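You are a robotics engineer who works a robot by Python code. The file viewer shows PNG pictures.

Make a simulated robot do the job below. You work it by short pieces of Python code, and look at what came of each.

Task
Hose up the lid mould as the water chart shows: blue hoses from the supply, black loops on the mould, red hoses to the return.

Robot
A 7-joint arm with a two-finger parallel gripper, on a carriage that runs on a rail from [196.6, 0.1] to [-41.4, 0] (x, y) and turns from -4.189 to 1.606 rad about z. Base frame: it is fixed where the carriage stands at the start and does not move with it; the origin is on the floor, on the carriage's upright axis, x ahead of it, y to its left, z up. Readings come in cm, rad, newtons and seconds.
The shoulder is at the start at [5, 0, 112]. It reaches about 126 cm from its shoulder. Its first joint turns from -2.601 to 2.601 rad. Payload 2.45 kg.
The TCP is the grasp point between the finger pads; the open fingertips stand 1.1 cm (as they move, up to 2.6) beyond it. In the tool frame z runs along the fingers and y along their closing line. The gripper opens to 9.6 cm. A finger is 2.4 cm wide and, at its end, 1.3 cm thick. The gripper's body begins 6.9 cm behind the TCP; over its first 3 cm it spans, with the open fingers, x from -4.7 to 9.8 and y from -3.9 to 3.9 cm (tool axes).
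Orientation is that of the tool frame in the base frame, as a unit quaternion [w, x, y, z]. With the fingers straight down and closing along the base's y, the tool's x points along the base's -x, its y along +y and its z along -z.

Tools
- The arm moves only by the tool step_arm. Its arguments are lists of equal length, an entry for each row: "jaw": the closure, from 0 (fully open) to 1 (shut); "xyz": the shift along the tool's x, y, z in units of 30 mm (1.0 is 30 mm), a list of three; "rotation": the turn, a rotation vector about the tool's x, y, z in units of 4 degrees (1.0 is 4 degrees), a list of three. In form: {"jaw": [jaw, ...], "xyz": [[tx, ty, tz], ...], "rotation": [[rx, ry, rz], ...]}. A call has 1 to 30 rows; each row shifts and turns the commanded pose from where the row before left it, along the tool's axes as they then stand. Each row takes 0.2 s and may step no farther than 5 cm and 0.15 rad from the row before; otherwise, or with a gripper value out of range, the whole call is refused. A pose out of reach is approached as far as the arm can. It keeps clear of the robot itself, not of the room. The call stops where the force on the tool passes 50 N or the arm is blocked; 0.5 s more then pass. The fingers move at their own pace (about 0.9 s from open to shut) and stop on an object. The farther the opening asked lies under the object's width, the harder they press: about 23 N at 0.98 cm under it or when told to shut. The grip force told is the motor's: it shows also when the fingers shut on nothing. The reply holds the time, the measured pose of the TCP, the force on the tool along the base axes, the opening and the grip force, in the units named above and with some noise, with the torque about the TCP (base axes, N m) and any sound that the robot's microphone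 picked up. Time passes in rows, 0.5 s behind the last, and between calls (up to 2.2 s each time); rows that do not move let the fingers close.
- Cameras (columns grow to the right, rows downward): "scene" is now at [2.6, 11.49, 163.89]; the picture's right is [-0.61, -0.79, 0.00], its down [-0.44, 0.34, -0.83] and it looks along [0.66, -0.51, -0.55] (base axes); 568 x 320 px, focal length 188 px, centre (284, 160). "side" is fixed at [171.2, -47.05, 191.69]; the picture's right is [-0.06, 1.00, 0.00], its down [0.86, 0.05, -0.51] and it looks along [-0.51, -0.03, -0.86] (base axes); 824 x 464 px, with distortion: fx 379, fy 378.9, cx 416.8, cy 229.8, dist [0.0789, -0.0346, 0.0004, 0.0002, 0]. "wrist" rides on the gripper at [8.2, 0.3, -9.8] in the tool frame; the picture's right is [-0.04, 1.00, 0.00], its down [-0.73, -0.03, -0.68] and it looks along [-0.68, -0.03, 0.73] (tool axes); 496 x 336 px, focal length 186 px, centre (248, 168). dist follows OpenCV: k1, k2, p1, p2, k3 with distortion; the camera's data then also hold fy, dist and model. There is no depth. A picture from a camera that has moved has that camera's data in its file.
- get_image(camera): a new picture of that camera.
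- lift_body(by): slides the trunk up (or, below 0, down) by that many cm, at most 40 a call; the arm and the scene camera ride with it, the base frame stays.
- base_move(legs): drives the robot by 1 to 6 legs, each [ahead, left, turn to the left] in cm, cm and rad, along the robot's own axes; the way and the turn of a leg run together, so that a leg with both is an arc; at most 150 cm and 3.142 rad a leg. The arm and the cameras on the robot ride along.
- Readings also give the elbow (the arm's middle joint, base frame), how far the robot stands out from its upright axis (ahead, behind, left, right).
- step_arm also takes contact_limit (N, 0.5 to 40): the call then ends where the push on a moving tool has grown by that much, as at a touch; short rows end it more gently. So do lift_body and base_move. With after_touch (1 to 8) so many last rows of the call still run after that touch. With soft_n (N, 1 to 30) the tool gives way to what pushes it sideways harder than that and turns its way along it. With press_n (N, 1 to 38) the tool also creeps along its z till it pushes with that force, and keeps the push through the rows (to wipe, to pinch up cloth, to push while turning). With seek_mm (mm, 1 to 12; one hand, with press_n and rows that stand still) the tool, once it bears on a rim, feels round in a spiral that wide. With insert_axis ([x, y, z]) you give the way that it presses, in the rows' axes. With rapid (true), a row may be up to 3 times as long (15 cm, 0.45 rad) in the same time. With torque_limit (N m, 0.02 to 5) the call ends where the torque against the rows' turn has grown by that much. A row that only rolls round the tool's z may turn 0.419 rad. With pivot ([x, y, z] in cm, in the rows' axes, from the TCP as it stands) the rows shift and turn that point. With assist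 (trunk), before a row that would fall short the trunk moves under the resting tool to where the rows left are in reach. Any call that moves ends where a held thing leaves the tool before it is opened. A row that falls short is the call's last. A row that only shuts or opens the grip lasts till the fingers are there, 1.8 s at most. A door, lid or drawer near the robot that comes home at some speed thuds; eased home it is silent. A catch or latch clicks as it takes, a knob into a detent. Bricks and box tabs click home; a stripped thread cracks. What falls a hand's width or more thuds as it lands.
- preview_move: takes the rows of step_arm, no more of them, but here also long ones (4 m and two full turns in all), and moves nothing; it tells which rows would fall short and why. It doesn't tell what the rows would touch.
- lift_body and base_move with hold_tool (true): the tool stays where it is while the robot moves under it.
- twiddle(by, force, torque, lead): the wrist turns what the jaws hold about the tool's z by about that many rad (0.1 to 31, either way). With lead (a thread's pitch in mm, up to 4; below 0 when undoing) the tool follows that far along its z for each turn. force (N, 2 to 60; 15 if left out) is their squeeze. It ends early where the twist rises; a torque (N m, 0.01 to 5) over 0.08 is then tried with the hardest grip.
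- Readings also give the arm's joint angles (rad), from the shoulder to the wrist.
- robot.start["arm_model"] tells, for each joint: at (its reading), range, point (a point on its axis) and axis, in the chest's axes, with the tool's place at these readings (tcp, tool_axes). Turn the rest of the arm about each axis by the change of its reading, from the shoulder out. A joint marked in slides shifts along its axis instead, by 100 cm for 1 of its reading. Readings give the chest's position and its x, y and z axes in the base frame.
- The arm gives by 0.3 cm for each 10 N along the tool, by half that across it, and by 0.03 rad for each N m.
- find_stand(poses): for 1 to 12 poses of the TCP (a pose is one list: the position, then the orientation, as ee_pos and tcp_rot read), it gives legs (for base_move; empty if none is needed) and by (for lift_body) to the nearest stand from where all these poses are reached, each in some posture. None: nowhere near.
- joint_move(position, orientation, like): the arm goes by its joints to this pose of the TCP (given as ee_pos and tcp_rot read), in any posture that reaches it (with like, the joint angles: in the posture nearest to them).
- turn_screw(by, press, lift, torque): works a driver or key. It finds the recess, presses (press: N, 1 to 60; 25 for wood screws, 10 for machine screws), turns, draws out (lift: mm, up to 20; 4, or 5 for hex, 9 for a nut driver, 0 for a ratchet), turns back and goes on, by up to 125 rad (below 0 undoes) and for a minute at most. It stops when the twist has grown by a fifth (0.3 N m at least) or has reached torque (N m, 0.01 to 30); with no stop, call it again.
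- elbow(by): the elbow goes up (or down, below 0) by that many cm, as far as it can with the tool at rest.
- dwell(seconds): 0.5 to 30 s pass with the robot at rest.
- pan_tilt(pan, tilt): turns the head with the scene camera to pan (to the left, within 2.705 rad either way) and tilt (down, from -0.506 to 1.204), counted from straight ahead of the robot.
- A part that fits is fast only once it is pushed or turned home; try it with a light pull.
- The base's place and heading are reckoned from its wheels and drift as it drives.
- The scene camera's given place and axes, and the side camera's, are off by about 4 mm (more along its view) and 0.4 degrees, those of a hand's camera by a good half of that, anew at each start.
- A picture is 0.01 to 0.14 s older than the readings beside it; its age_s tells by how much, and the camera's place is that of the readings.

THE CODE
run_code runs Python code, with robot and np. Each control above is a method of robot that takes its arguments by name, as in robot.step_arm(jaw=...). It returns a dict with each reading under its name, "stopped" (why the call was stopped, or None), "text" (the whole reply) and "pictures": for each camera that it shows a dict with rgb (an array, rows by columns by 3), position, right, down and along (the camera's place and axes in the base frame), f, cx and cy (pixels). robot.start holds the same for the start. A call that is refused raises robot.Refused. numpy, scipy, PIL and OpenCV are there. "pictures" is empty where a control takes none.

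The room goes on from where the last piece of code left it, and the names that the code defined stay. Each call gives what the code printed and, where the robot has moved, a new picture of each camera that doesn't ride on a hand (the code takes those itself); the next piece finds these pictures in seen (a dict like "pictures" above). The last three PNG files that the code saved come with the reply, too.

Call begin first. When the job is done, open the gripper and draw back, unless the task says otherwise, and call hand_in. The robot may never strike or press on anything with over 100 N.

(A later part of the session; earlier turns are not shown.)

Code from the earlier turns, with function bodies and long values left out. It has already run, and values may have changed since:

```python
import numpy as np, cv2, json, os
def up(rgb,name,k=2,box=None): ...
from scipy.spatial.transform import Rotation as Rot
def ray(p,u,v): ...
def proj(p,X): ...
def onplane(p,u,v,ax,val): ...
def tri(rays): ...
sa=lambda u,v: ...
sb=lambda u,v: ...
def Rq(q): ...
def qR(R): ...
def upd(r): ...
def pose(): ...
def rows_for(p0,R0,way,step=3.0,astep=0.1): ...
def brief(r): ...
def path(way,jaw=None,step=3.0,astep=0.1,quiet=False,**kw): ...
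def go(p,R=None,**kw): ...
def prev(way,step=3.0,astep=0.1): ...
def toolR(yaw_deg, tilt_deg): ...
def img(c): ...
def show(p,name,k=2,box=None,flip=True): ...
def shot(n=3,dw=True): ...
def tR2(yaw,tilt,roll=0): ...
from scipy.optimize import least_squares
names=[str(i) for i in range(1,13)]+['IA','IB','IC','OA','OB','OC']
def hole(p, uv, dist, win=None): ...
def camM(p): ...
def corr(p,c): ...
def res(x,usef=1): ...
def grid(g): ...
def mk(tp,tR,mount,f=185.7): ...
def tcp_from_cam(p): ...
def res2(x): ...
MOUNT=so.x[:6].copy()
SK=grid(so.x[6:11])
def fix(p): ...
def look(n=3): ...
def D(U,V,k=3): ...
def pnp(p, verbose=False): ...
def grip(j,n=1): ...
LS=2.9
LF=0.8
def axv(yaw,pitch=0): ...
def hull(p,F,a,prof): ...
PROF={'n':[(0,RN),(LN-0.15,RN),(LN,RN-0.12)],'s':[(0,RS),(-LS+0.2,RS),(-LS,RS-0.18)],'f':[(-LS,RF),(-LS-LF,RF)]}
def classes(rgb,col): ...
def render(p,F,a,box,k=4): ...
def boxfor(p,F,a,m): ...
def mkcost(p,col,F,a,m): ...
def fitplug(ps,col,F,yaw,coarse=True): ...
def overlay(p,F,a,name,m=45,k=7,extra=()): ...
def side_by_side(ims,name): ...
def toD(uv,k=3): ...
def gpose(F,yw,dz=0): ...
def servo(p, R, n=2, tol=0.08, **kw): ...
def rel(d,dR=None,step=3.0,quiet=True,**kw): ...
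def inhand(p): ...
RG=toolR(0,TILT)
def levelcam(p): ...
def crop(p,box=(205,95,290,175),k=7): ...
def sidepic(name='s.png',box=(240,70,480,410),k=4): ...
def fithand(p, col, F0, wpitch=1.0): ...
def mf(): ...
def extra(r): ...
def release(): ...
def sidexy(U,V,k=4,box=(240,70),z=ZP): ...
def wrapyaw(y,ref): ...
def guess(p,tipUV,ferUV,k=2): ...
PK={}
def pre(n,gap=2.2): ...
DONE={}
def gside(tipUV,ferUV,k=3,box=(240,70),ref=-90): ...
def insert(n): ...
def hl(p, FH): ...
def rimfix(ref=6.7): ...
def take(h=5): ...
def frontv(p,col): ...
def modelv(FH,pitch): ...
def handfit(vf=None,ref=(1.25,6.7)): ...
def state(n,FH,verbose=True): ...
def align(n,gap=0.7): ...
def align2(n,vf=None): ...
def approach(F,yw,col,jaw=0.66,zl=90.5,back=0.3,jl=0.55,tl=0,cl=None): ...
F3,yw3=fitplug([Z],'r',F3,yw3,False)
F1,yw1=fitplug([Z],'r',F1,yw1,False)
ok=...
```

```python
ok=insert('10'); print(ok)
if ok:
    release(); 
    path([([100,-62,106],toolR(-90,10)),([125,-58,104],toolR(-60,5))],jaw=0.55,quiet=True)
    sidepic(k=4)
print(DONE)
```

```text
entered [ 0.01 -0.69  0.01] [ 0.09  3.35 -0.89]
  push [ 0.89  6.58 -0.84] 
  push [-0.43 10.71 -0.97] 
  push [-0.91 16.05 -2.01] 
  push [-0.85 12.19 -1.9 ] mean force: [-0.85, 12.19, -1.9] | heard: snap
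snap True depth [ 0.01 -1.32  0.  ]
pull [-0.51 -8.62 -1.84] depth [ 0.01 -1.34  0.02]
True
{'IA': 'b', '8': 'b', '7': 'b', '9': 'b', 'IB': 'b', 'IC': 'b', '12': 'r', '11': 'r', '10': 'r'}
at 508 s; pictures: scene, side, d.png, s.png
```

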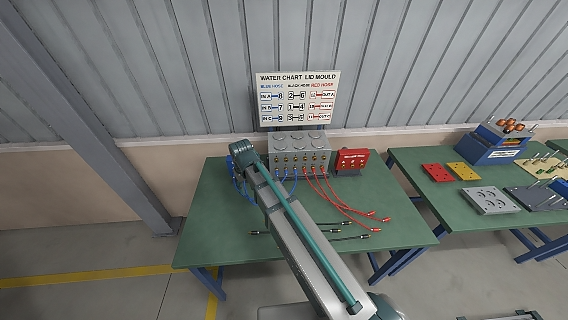

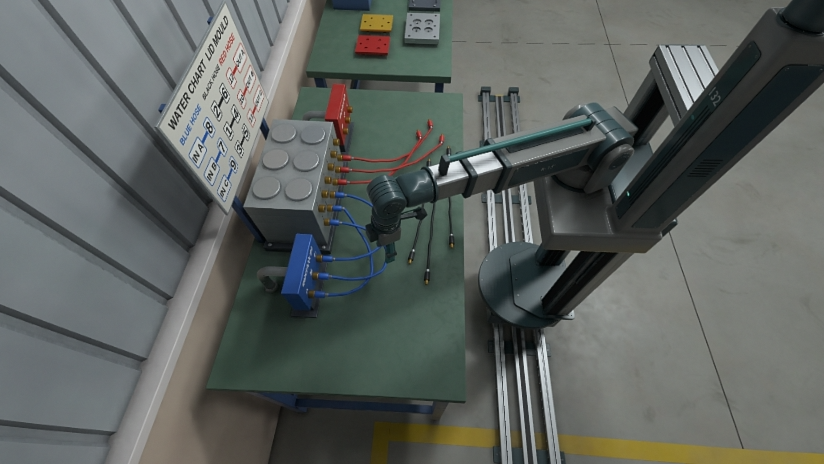

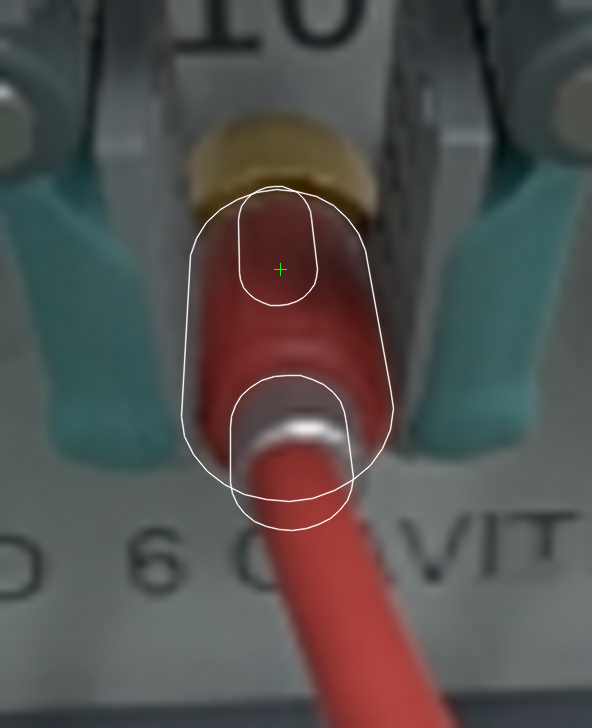

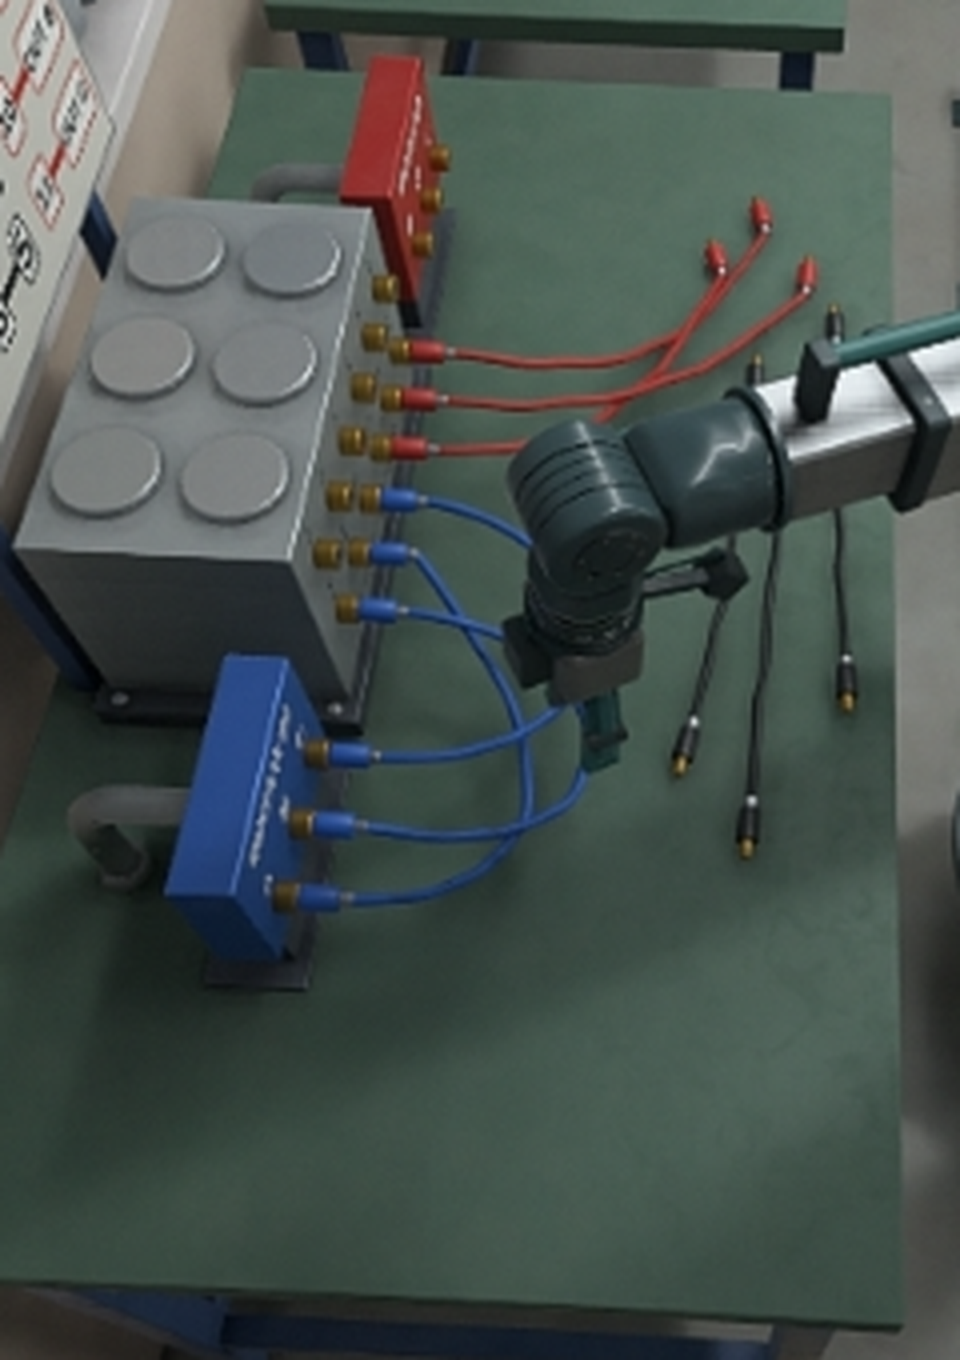

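```python
go([105,-64,108],toolR(-90,20),quiet=True)
r=upd(robot.lift_body(by=2))
r=upd(robot.base_move(legs=[[0,15,0]],hold_tool=True)); print(r['text'])
def reregister(poses):
    global SK
    ps=[]
    for P,a in poses:
        go(P,toolR(*a),jaw=0.3,quiet=True); ps.append(look())
    ob=[]
    for i,p in enumerate(ps):
        for n in names:
            if n in DONE: continue
            d=(SK[n]-p['position'])@p['along']
            if d<5: continue
            h=hole(p,proj(p,SK[n])[0],d,win=int(p['f']*2.0/d))
            if h is not None and 0.36<h[1]<0.58: ob.append((i,n,h[0]))
    c=np.array([97.6,-77.3,95])
    def mv(x,X): return c+x[:3]+Rot.from_rotvec([0,0,x[3]]).apply(X-c)
    def f(x):
        e=x[4:].reshape(-1,6); Q=[mk(p['tp']+e[i,:3],p['tR']*Rot.from_rotvec(e[i,3:]),MOUNT) for i,p in enumerate(ps)]
        return np.concatenate([(proj(Q[i],mv(x,SK[n]))[0]-uv)/0.15 for i,n,uv in ob]+[e[:,:3].ravel()/0.06,e[:,3:].ravel()/0.0012])
    x=least_squares(f,np.zeros(4+6*len(ps)),loss='soft_l1').x
    print(len(ob),'obs; shift',x[:3],'yaw deg',np.degrees(x[3]),'rms',np.sqrt((f(x)[:2*len(ob)]**2).mean())*0.15)
    SK={n:mv(x,X) for n,X in SK.items()}
    return x[:4],ps
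x,ps=reregister([([105,-69,104],(-90,25)),([97.6,-69,104],(-90,25)),([90,-69,104],(-90,25)),([78,-68,102],(-90,25))])
show(ps[1],'a.png',2)
```

```text
clock: 514.0
ee_pos: [105.22, -63.92, 110.04]
tcp_rot: [0.121, 0.694, 0.699, -0.12]
contact_force: [-0.4, 0.4, 0.1]
torque: [0.02, -0.05, -0.02]
gripper_width: 4.3
grasp_force: 0.0
joint angles: [0.148, 1.766, 0.037, 0.037, 0.049, -1.428, -0.138]
elbow: [106.25, -47.01, 128.54]
trunk travel left (down, up): [-70.6, 0.4]
robot x, y, heading: [111.91, -0.04, -1.554]
stands out: [65.9, 21.8, 105.8, 174.5]
chest position: [111.94, 0.12, 120.12]
chest axes: [[0.0139, -0.9999, 0.0], [0.9999, 0.0139, -0.0006], [0.0006, 0.0, 1.0]]
head pan, tilt: [-0.099, 0.75]
16 obs; shift [ 0.01 -0.01  0.03] yaw deg -0.06721077097248351 rms 0.03826356496248207
at 521 s; pictures: scene, side, a.png
```

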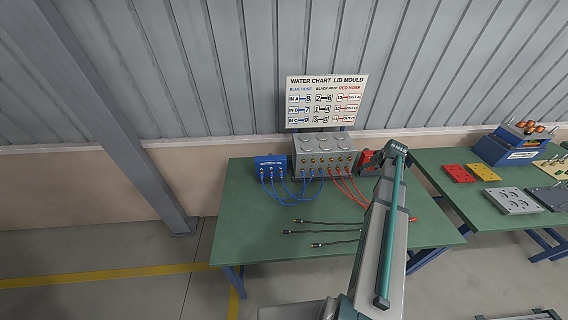

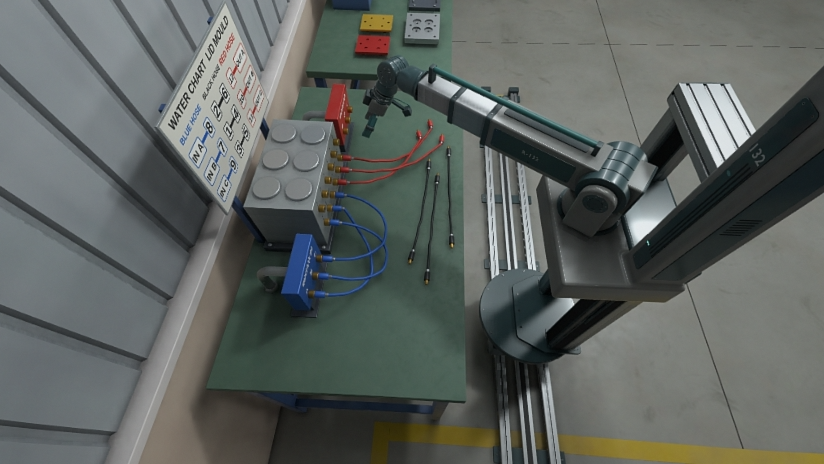

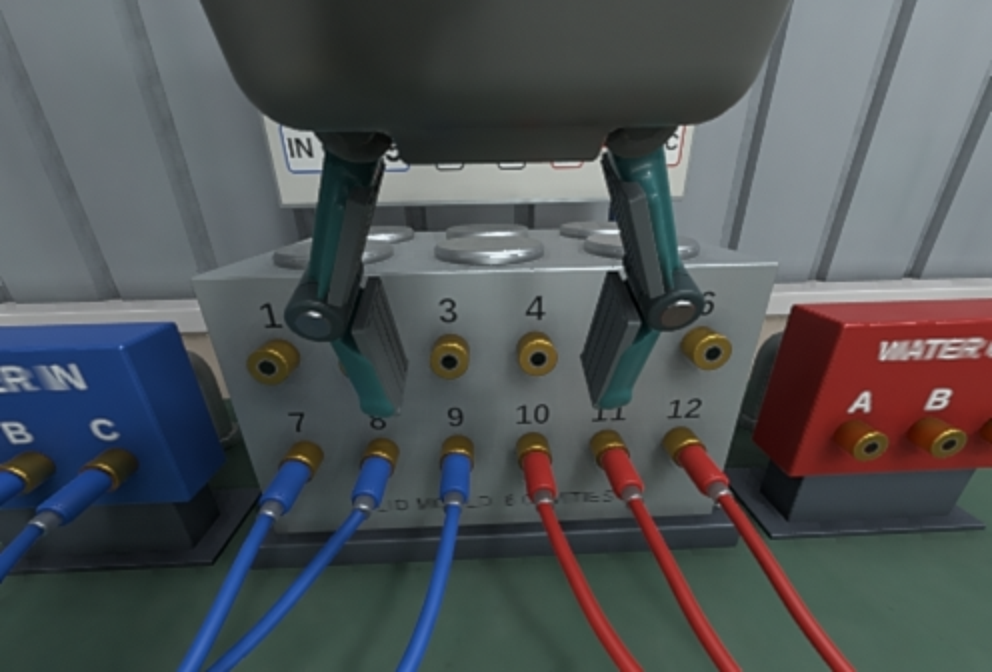

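```python
F,yw=gside((568,266),(565,300)); print(F,yw)
path([([80,-58,102],toolR(-130,10)),([F[0],F[1],96],toolR(yw,0))],jaw=0.55,quiet=True)
ok=approach(F,yw,'k'); print(ok)
```

```text
[ 76.71 -47.92  82.97] -181.53257762969804
L1 [ 76.94 -47.79  82.97] -178.27479122088292
L2 [ 77.02 -47.97  82.97] -171.2114088645032
both [ 76.95 -47.79  82.97] -176.94073511973875
at grasp [ 79.55 -47.75  84.97] FH [ 2.6  -0.11 -2.  ] FH3 [ 2.68  0.04 -2.01] -170.79558949131976 force [0.3, -0.4, -0.3] None
True
at 533 s; pictures: scene, side, a.png
```

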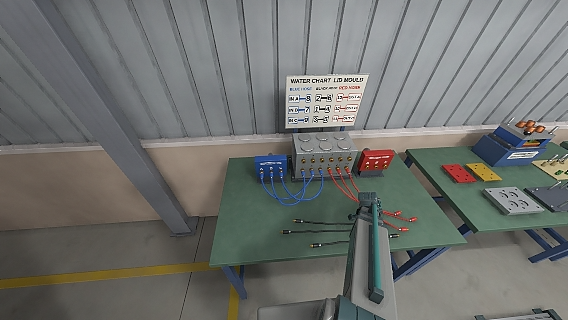

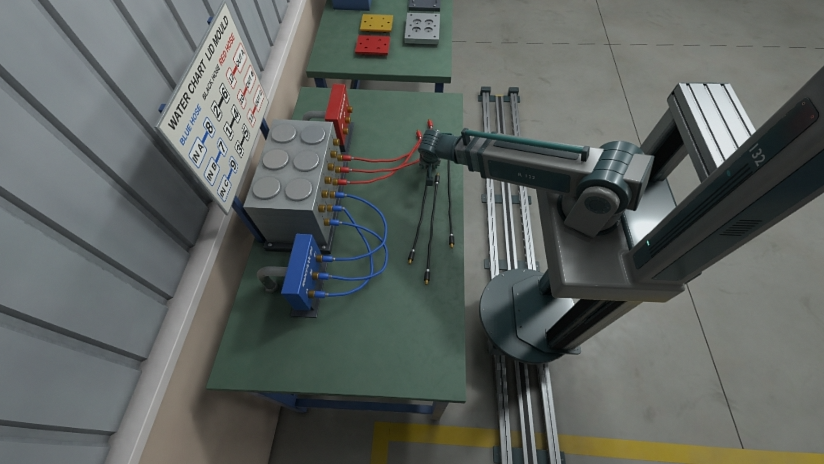

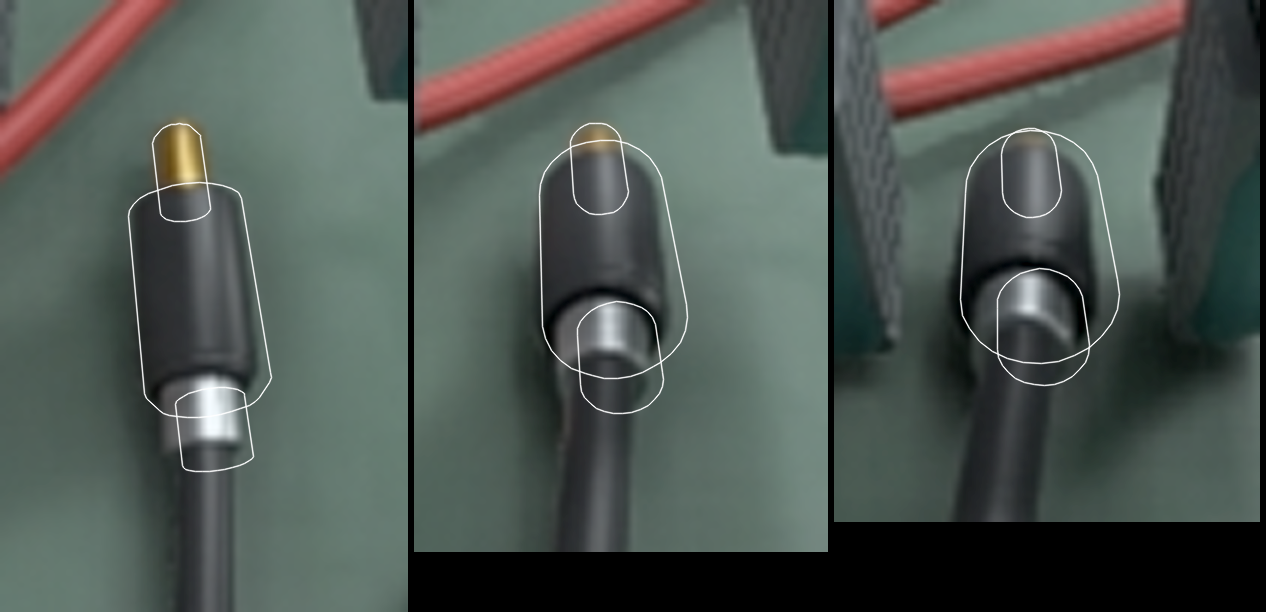

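```python
ims=[]
for L in PK['L'][:2]:
    b=boxfor(L,PK['F'],axv(PK['yw']),12); c=L['rgb'][b[1]:b[3],b[0]:b[2]]
    br,sl=classes(c,'k')
    ims.append(cv2.resize((255*(c/255.)**0.7).astype(np.uint8),None,fx=9,fy=9,interpolation=cv2.INTER_CUBIC)[::-1,::-1])
    ims.append(cv2.resize((np.stack([br,sl,sl],2)*255).astype(np.uint8),None,fx=9,fy=9,interpolation=cv2.INTER_NEAREST)[::-1,::-1])
side_by_side(ims,'a.png')
L=PK['L'][0]; uv=proj(L,PK['F']-1.5*axv(PK['yw']))[0]; print(uv); print(L['rgb'][int(uv[1]),int(uv[0])-16:int(uv[0])+17].tolist())
```

```text
[245.55  94.01]
[[68, 88, 79], [67, 86, 77], [66, 83, 75], [63, 80, 72], [62, 79, 71], [61, 77, 70], [62, 78, 71], [63, 76, 71], [34, 43, 41], [43, 48, 49], [70, 74, 75], [66, 70, 71], [51, 55, 56], [52, 56, 58], [59, 63, 65], [64, 68, 70], [62, 66, 68], [49, 52, 54], [35, 37, 39], [28, 30, 32], [28, 30, 32], [26, 28, 30], [26, 27, 29], [25, 26, 28], [24, 25, 26], [21, 23, 24], [21, 23, 23], [29, 33, 31], [28, 36, 32], [29, 38, 34], [32, 42, 37], [34, 45, 39], [38, 49, 43]]
at 533 s; pictures: a.png
```

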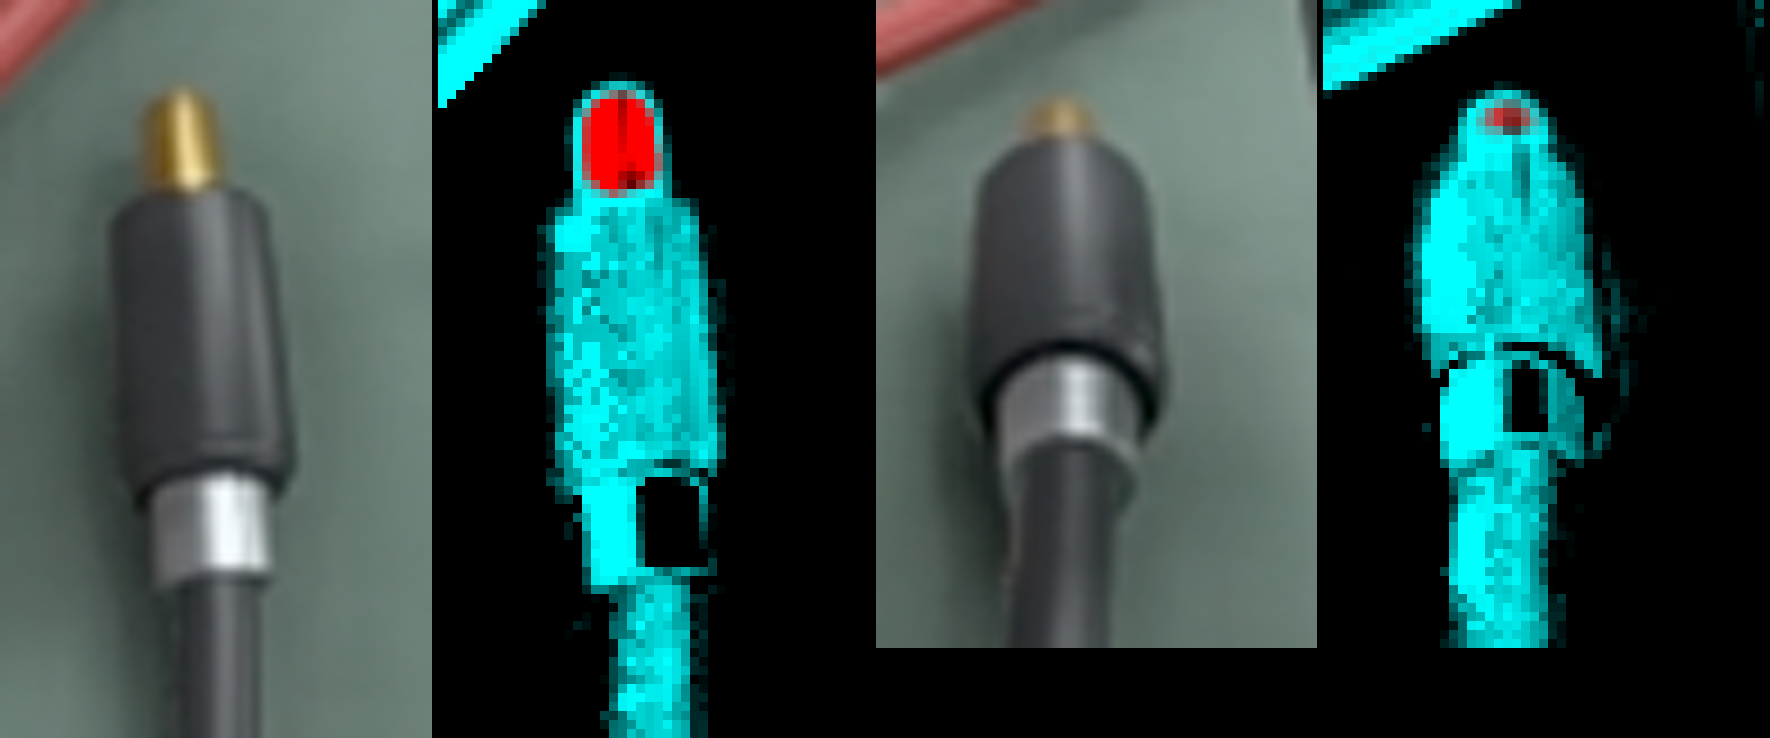

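```python
_cl=classes
def classes(rgb,col):
    if col!='k': return _cl(rgb,col)
    c=rgb.astype(float); sm=c.sum(2)+12; r,g,b=[(c[...,i]+4)/sm for i in range(3)]
    sg=lambda x:np.clip(x+0.5,0,1)
    brass=sg((r-b-0.12)/0.2)*sg((g-b-0.09)/0.12)
    sl=sg((0.027-(g-(r+b)/2))/0.03)*(1-brass)*sg((0.1-abs(r-b))/0.06)
    return brass,sl
def mkcost(p,col,F,a,m):
    box=boxfor(p,F,a,m); u0,v0,u1,v1=box
    br,sl=classes(p['rgb'][v0:v1,u0:u1],col)
    def cost(F,a):
        n,s_,f=render(p,F,a,box)
        return -(2*(n*(2*br-1)).sum()+(s_*(2*sl-1)).sum()+(0.15 if col!='k' else -1)*(f*(1-2*sl)).sum())
    return cost
PROF_C=dict(PROF)
PROF_K={'n':PROF['n'],'s':[(0,0.87),(-LS+0.2,0.87),(-LS,0.72)],'f':[(-LS,0.56),(-LS-LF,0.56)]}
PROF=PROF_K
L1,L2,L3=PK['L']
for Ls in([L1],[L2],[L3],[L1,L2]): 
    F,yw=fitplug(Ls,'k',PK['F'],PK['yw']+4,False); print(F,yw)
side_by_side([overlay(L,F,axv(yw),None,22,6) for L in (L1,L2,L3)],'a.png')
gp,gR=gpose(F,yw,0.05)
rel(gp-L3['tp'],gR*L3['tR'].inv(),step=0.3,astep=0.03,contact_limit=3)
L3=look(); Rl=L3['tR']*RG.inv(); PK['FH']=Rl.inv().apply(F-L3['tp']); print(PK['FH'],Rl.inv().apply(fitplug([L3],'k',F,yw,False)[0]-L3['tp']))
take(5)
```

```text
[ 76.97 -47.81  82.97] -180.28432928324014
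[ 77.11 -47.86  82.97] -180.14754099781834
[ 77.2  -47.9   82.97] -178.41460174290268
[ 76.99 -47.82  82.97] -180.72836978788953
[ 2.51 -0.06 -2.24] [ 2.48  0.08 -2.24]
width 1.79 22.6
FH [ 2.51  0.   -2.18] w 1.79
at 538 s; pictures: scene, side, a.png, b.png
```

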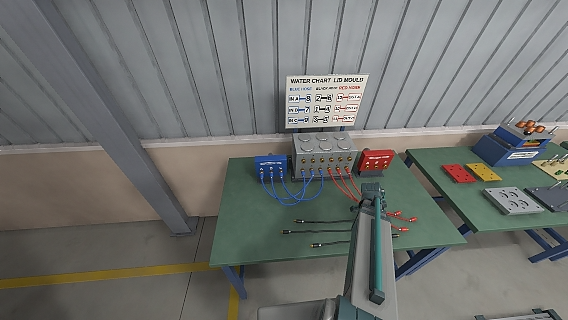

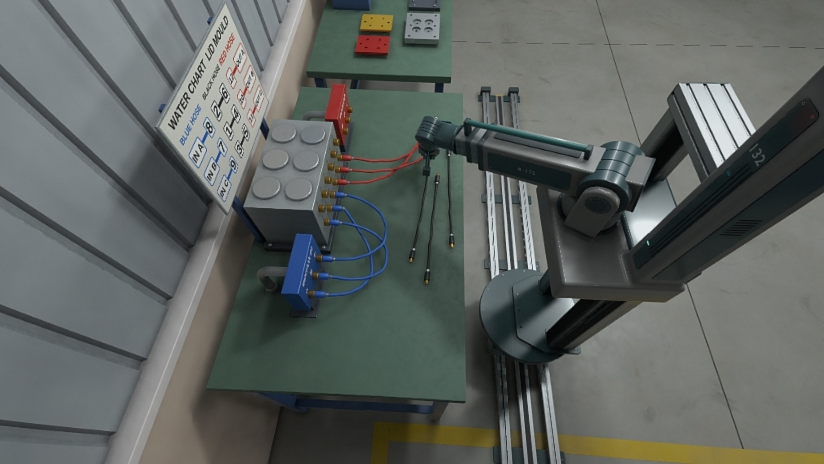

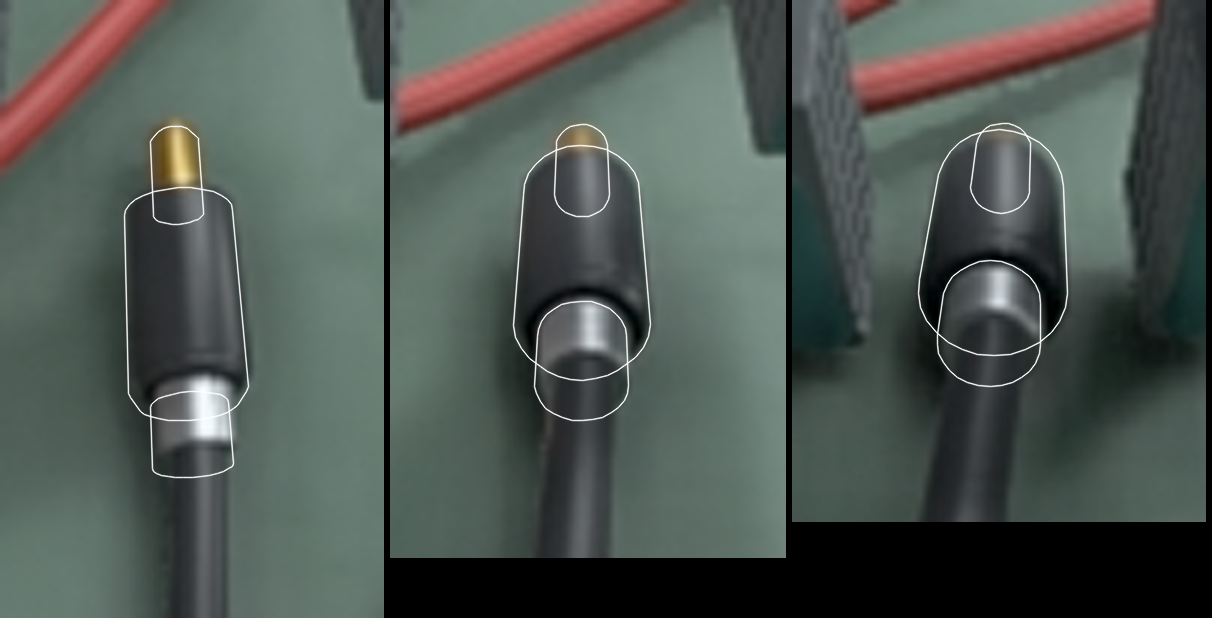

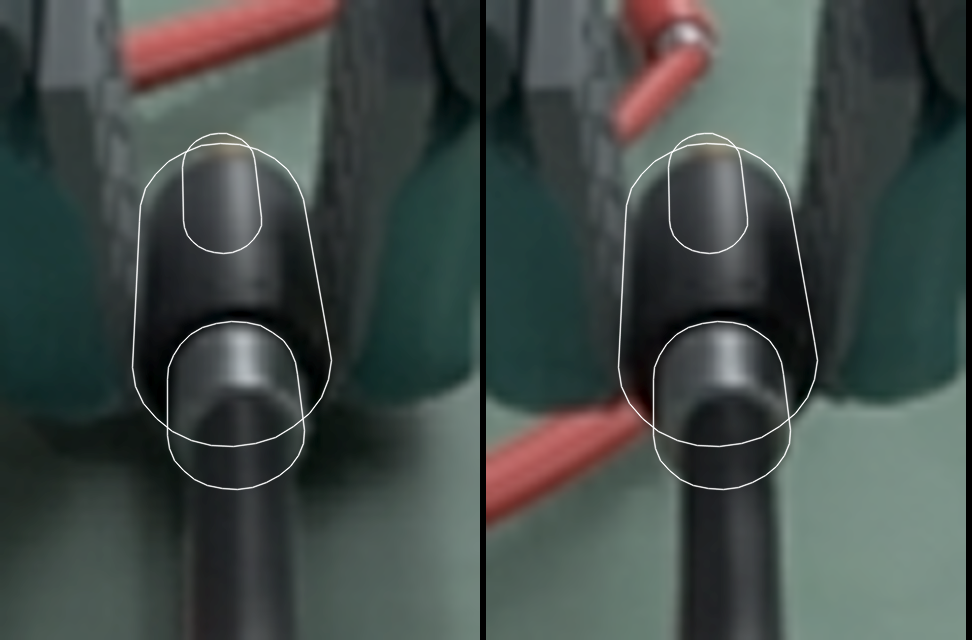

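```python
def alignk(n,vf=None):
    global PROF
    PROF=PROF_C
    try:
        if vf is None:
            PK['pitch']=0; dz=rimfix(); good=abs(dz)<0.25
            if good: PK['FH'][2]+=dz; align(n)
        else: good=align2(n,vf)
    finally: PROF=PROF_K
    return good
path([([81,-54,98],toolR(-175,25)),([84,-65,102],toolR(-140,25)),([84.6,-70,102],toolR(-100,25)),pre('6')],step=2,astep=0.08)
print(alignk('6')); sidepic(k=3)
```

```text
pos [84.64, -71.17, 101.68] q [0.15, 0.691, 0.691, -0.151] F [-0.2, -0.4, 0.6] T [-0.02, 0.0, -0.04] w 1.79 g 23.2 stop None
   >> joints allow a turn about the tool's z of: [3.491, -2.443]
rim 7.59 177 dz -0.067
aligned 6 2 [ 0.02  0.72 -0.02] [-0.27 -0.28]
True
at 548 s; pictures: scene, side, c.png, s.png
```

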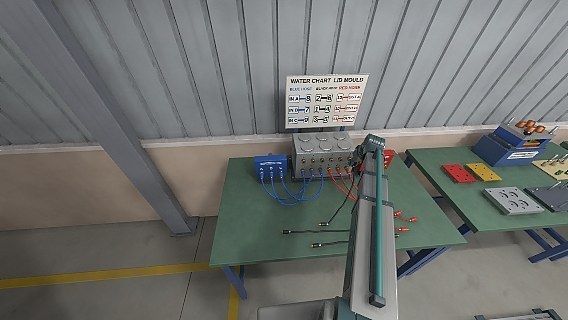

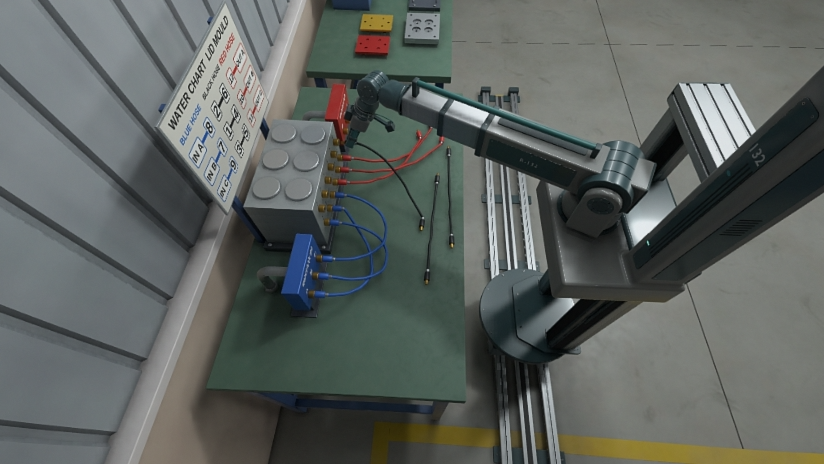

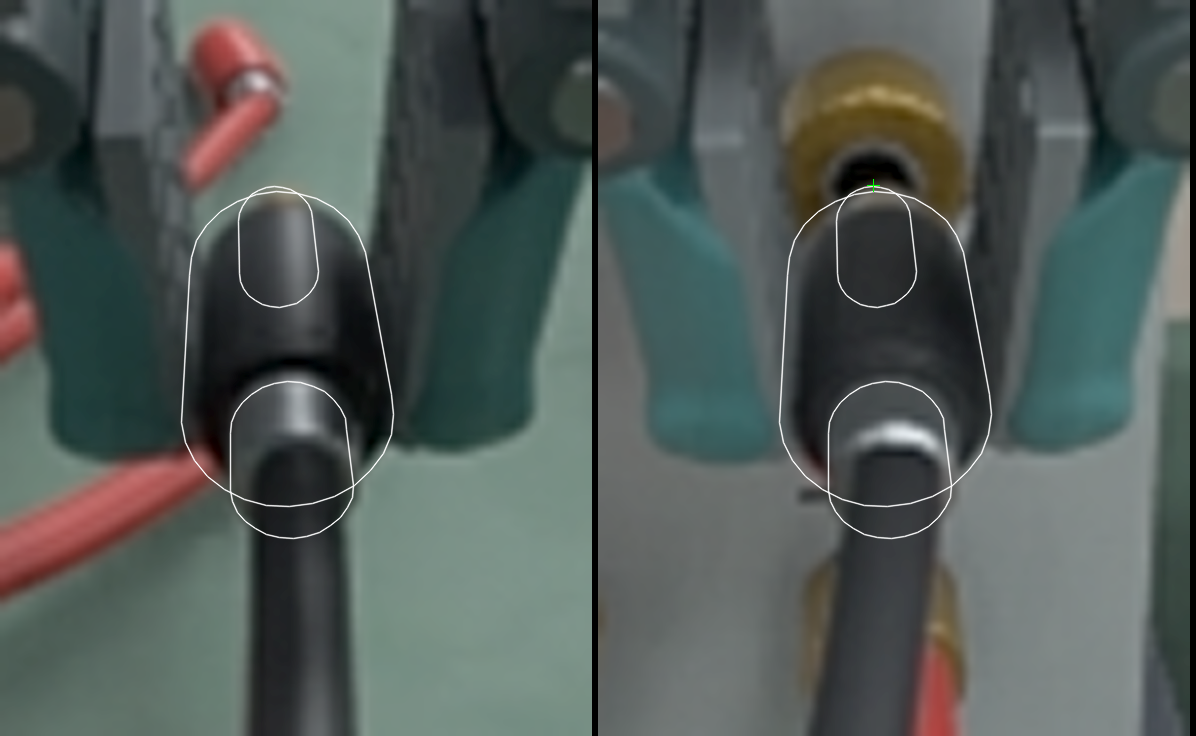

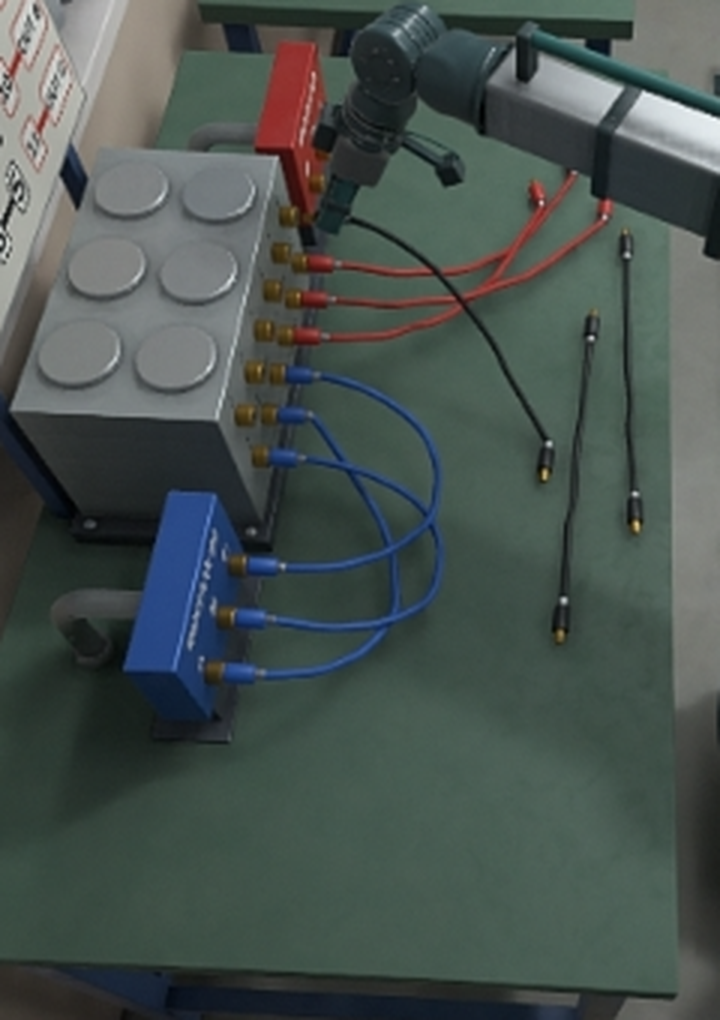

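```python
ok=insert('6'); print(ok)
if ok:
    release()
    path([([92,-62,110],toolR(-60,10)),([106,-56,100],toolR(-5,0))],jaw=0.4,quiet=True)
    Z=look(); show(Z,'a.png',2.5); sidepic(k=3)
```

```text
pos [84.54, -73.55, 101.79] q [0.15, 0.692, 0.69, -0.15] F [0.6, 0.4, -0.2] T [-0.01, -0.01, -0.02] w 1.79 g 23.1 stop stopped in row 10: the force on the tool changed by as much as was asked; the commanded pose now lies on the row's line, as far along as the tool got
   >> joints allow a turn about the tool's z of: [3.491, -2.443] | stopped in row 10: the force on the tool changed by as much as was asked; the commanded pose now lies on the row's line, as far along as the tool got
entered [-0.01 -0.09 -0.07] [ 0.4   0.61 -0.61]
NOT IN
False
at 551 s; pictures: scene, side, d.png
```

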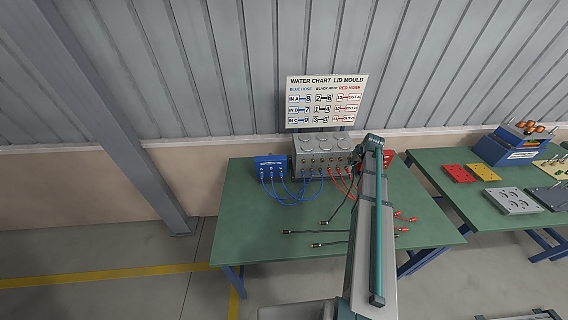

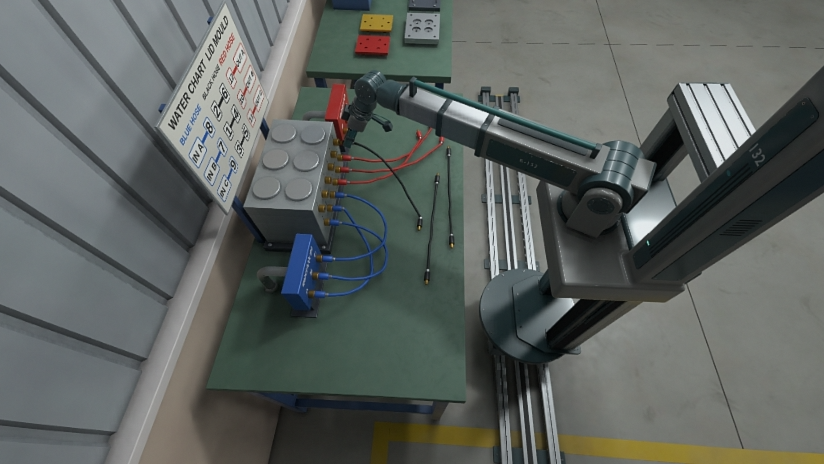

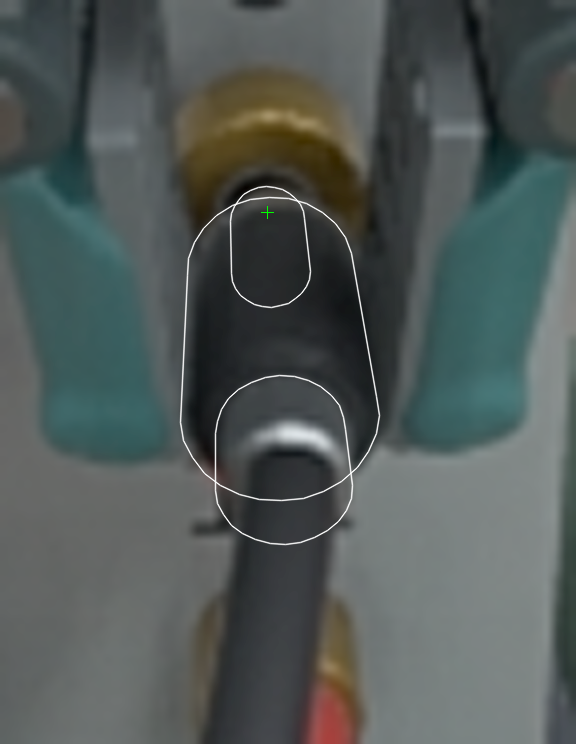

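```python
def fine(n,off=(0.02,0.04),gap=0.3):
    for i in range(5):
        p,Fw,a,tip,Rl=state(n,PK['FH'],False); d=SK[n]+[off[0],gap,off[1]]-tip
        if abs(d[0])<0.05 and abs(d[2])<0.05 and abs(d[1])<0.15: break
        rel(d,step=0.3)
    else: p,Fw,a,tip,Rl=state(n,PK['FH'],False)
    PK['gap']=(tip-SK[n])[1]; print('fine',i,tip-SK[n])
rel([0,0.4,0],step=0.3)
fine('6')
ok=insert('6'); print(ok)
if ok:
    release()
    path([([92,-62,110],toolR(-60,10)),([106,-56,100],toolR(-5,0))],jaw=0.4,quiet=True)
    Z=look(); show(Z,'a.png',2.5); sidepic(k=3)
```

```text
fine 1 [0.03 0.34 0.09]
entered [ 0.09 -0.51  0.03] [ 0.57  5.64 -0.48]
  push [ 1.17  6.2  -0.77] 
  push [ 0.99 10.51 -0.92] 
  push [ 1.09 14.94 -1.84] 
  push [ 0.9  11.64 -2.06] mean force: [0.9, 11.64, -2.06] | heard: snap
snap True depth [ 0.07 -1.32  0.03]
pull [ 1.32 -9.93  0.08] depth [ 0.07 -1.32  0.04]
True
at 576 s; pictures: scene, side, d.png, a.png, s.png
```

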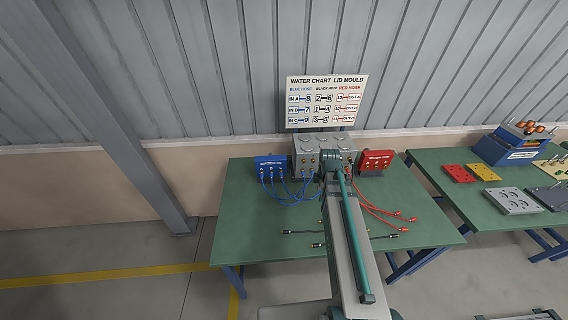

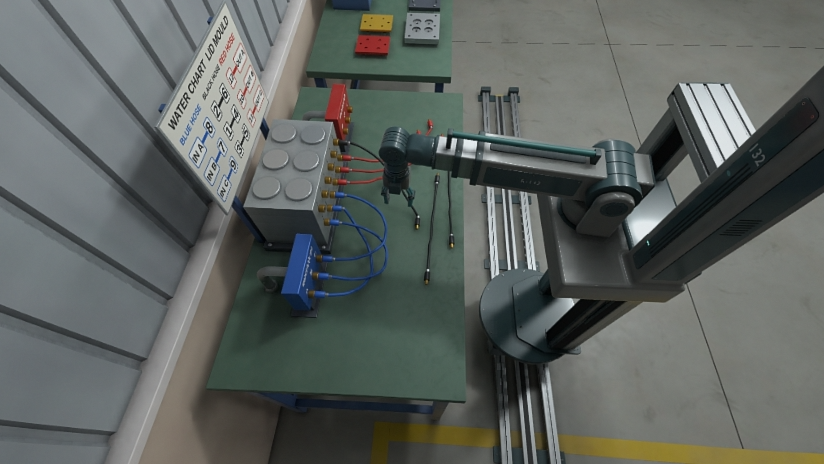

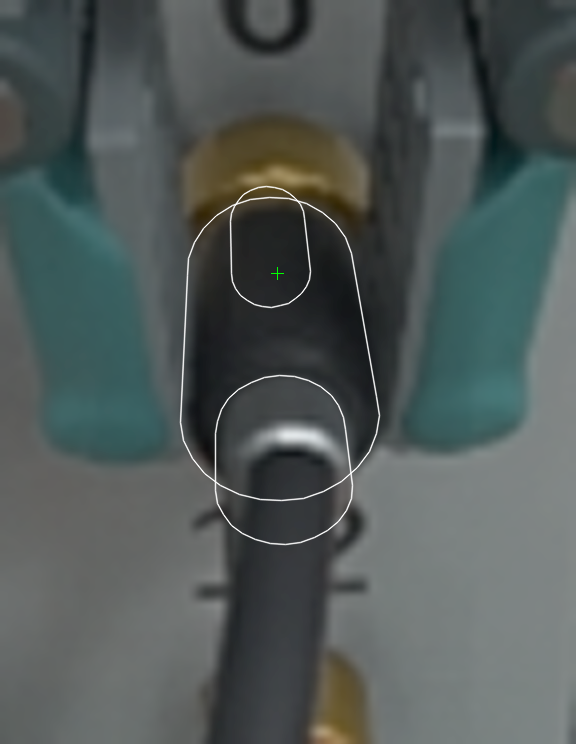

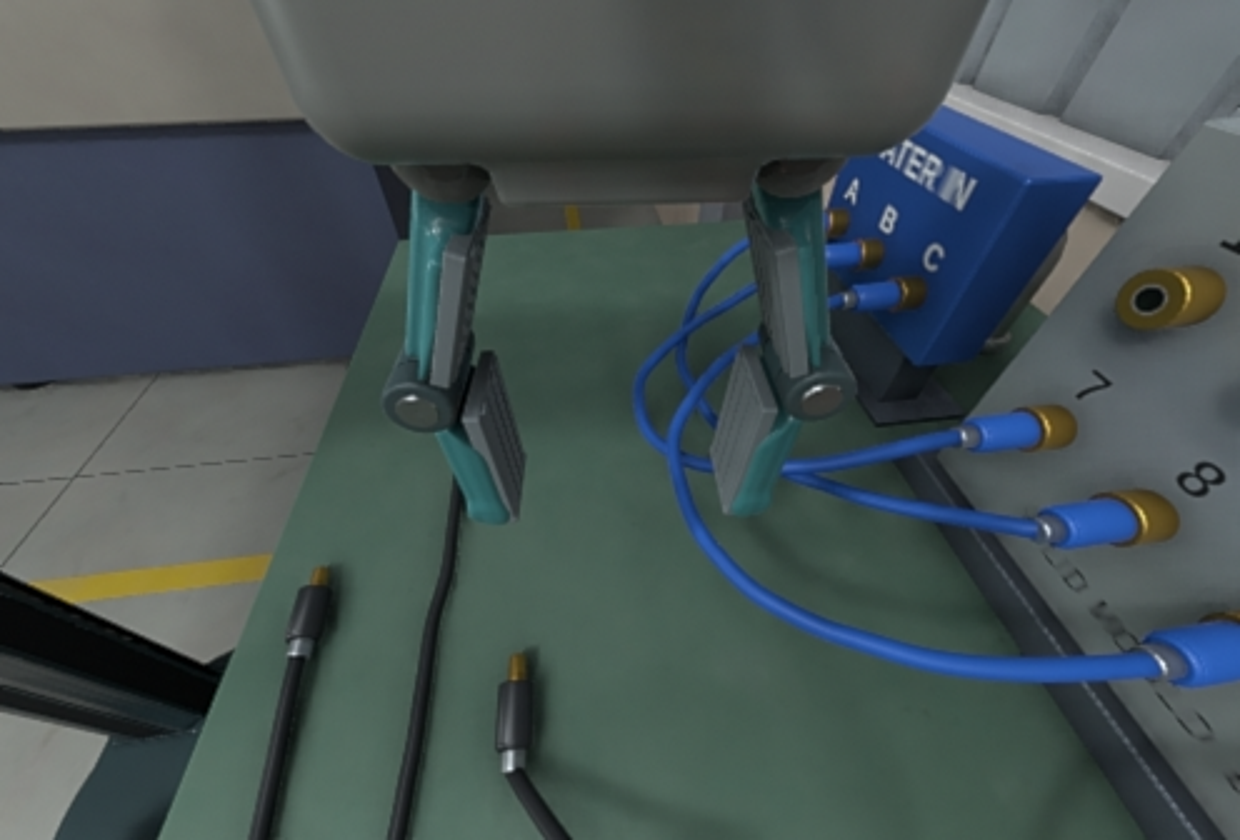

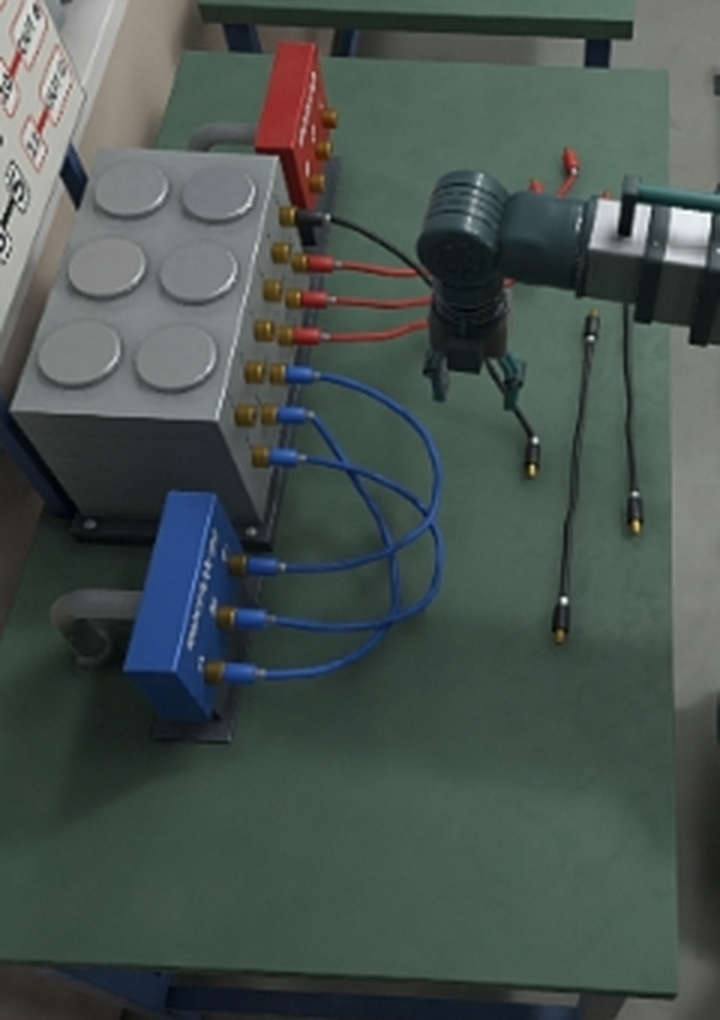

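```python
F,yw=guess(Z,(518,652),(513,760),2.5); F,yw=fitplug([Z],'k',F,yw,False); print(F,yw)
go([F[0],F[1],96],toolR(yw,0),jaw=0.55,quiet=True)
ok=approach(F,yw,'k'); print(ok)
if ok: take(5)
```

```text
[104.65 -50.67  82.97] -2.3813844441406165
L1 [104.69 -50.72  82.97] -0.5713312820686248
L2 [104.84 -50.59  82.97] 3.366121763314196
both [104.74 -50.7   82.97] -0.19107132717011105
at grasp [102.1  -50.77  85.07] FH [ 2.63  0.07 -2.1 ] FH3 [ 2.93  0.06 -2.1 ] 4.586419920068584 force [-1.0, 0.6, 0.1] None
True
width 1.77 23.7
FH [ 2.63  0.   -2.11] w 1.77
at 588 s; pictures: scene, side, a.png, b.png
```

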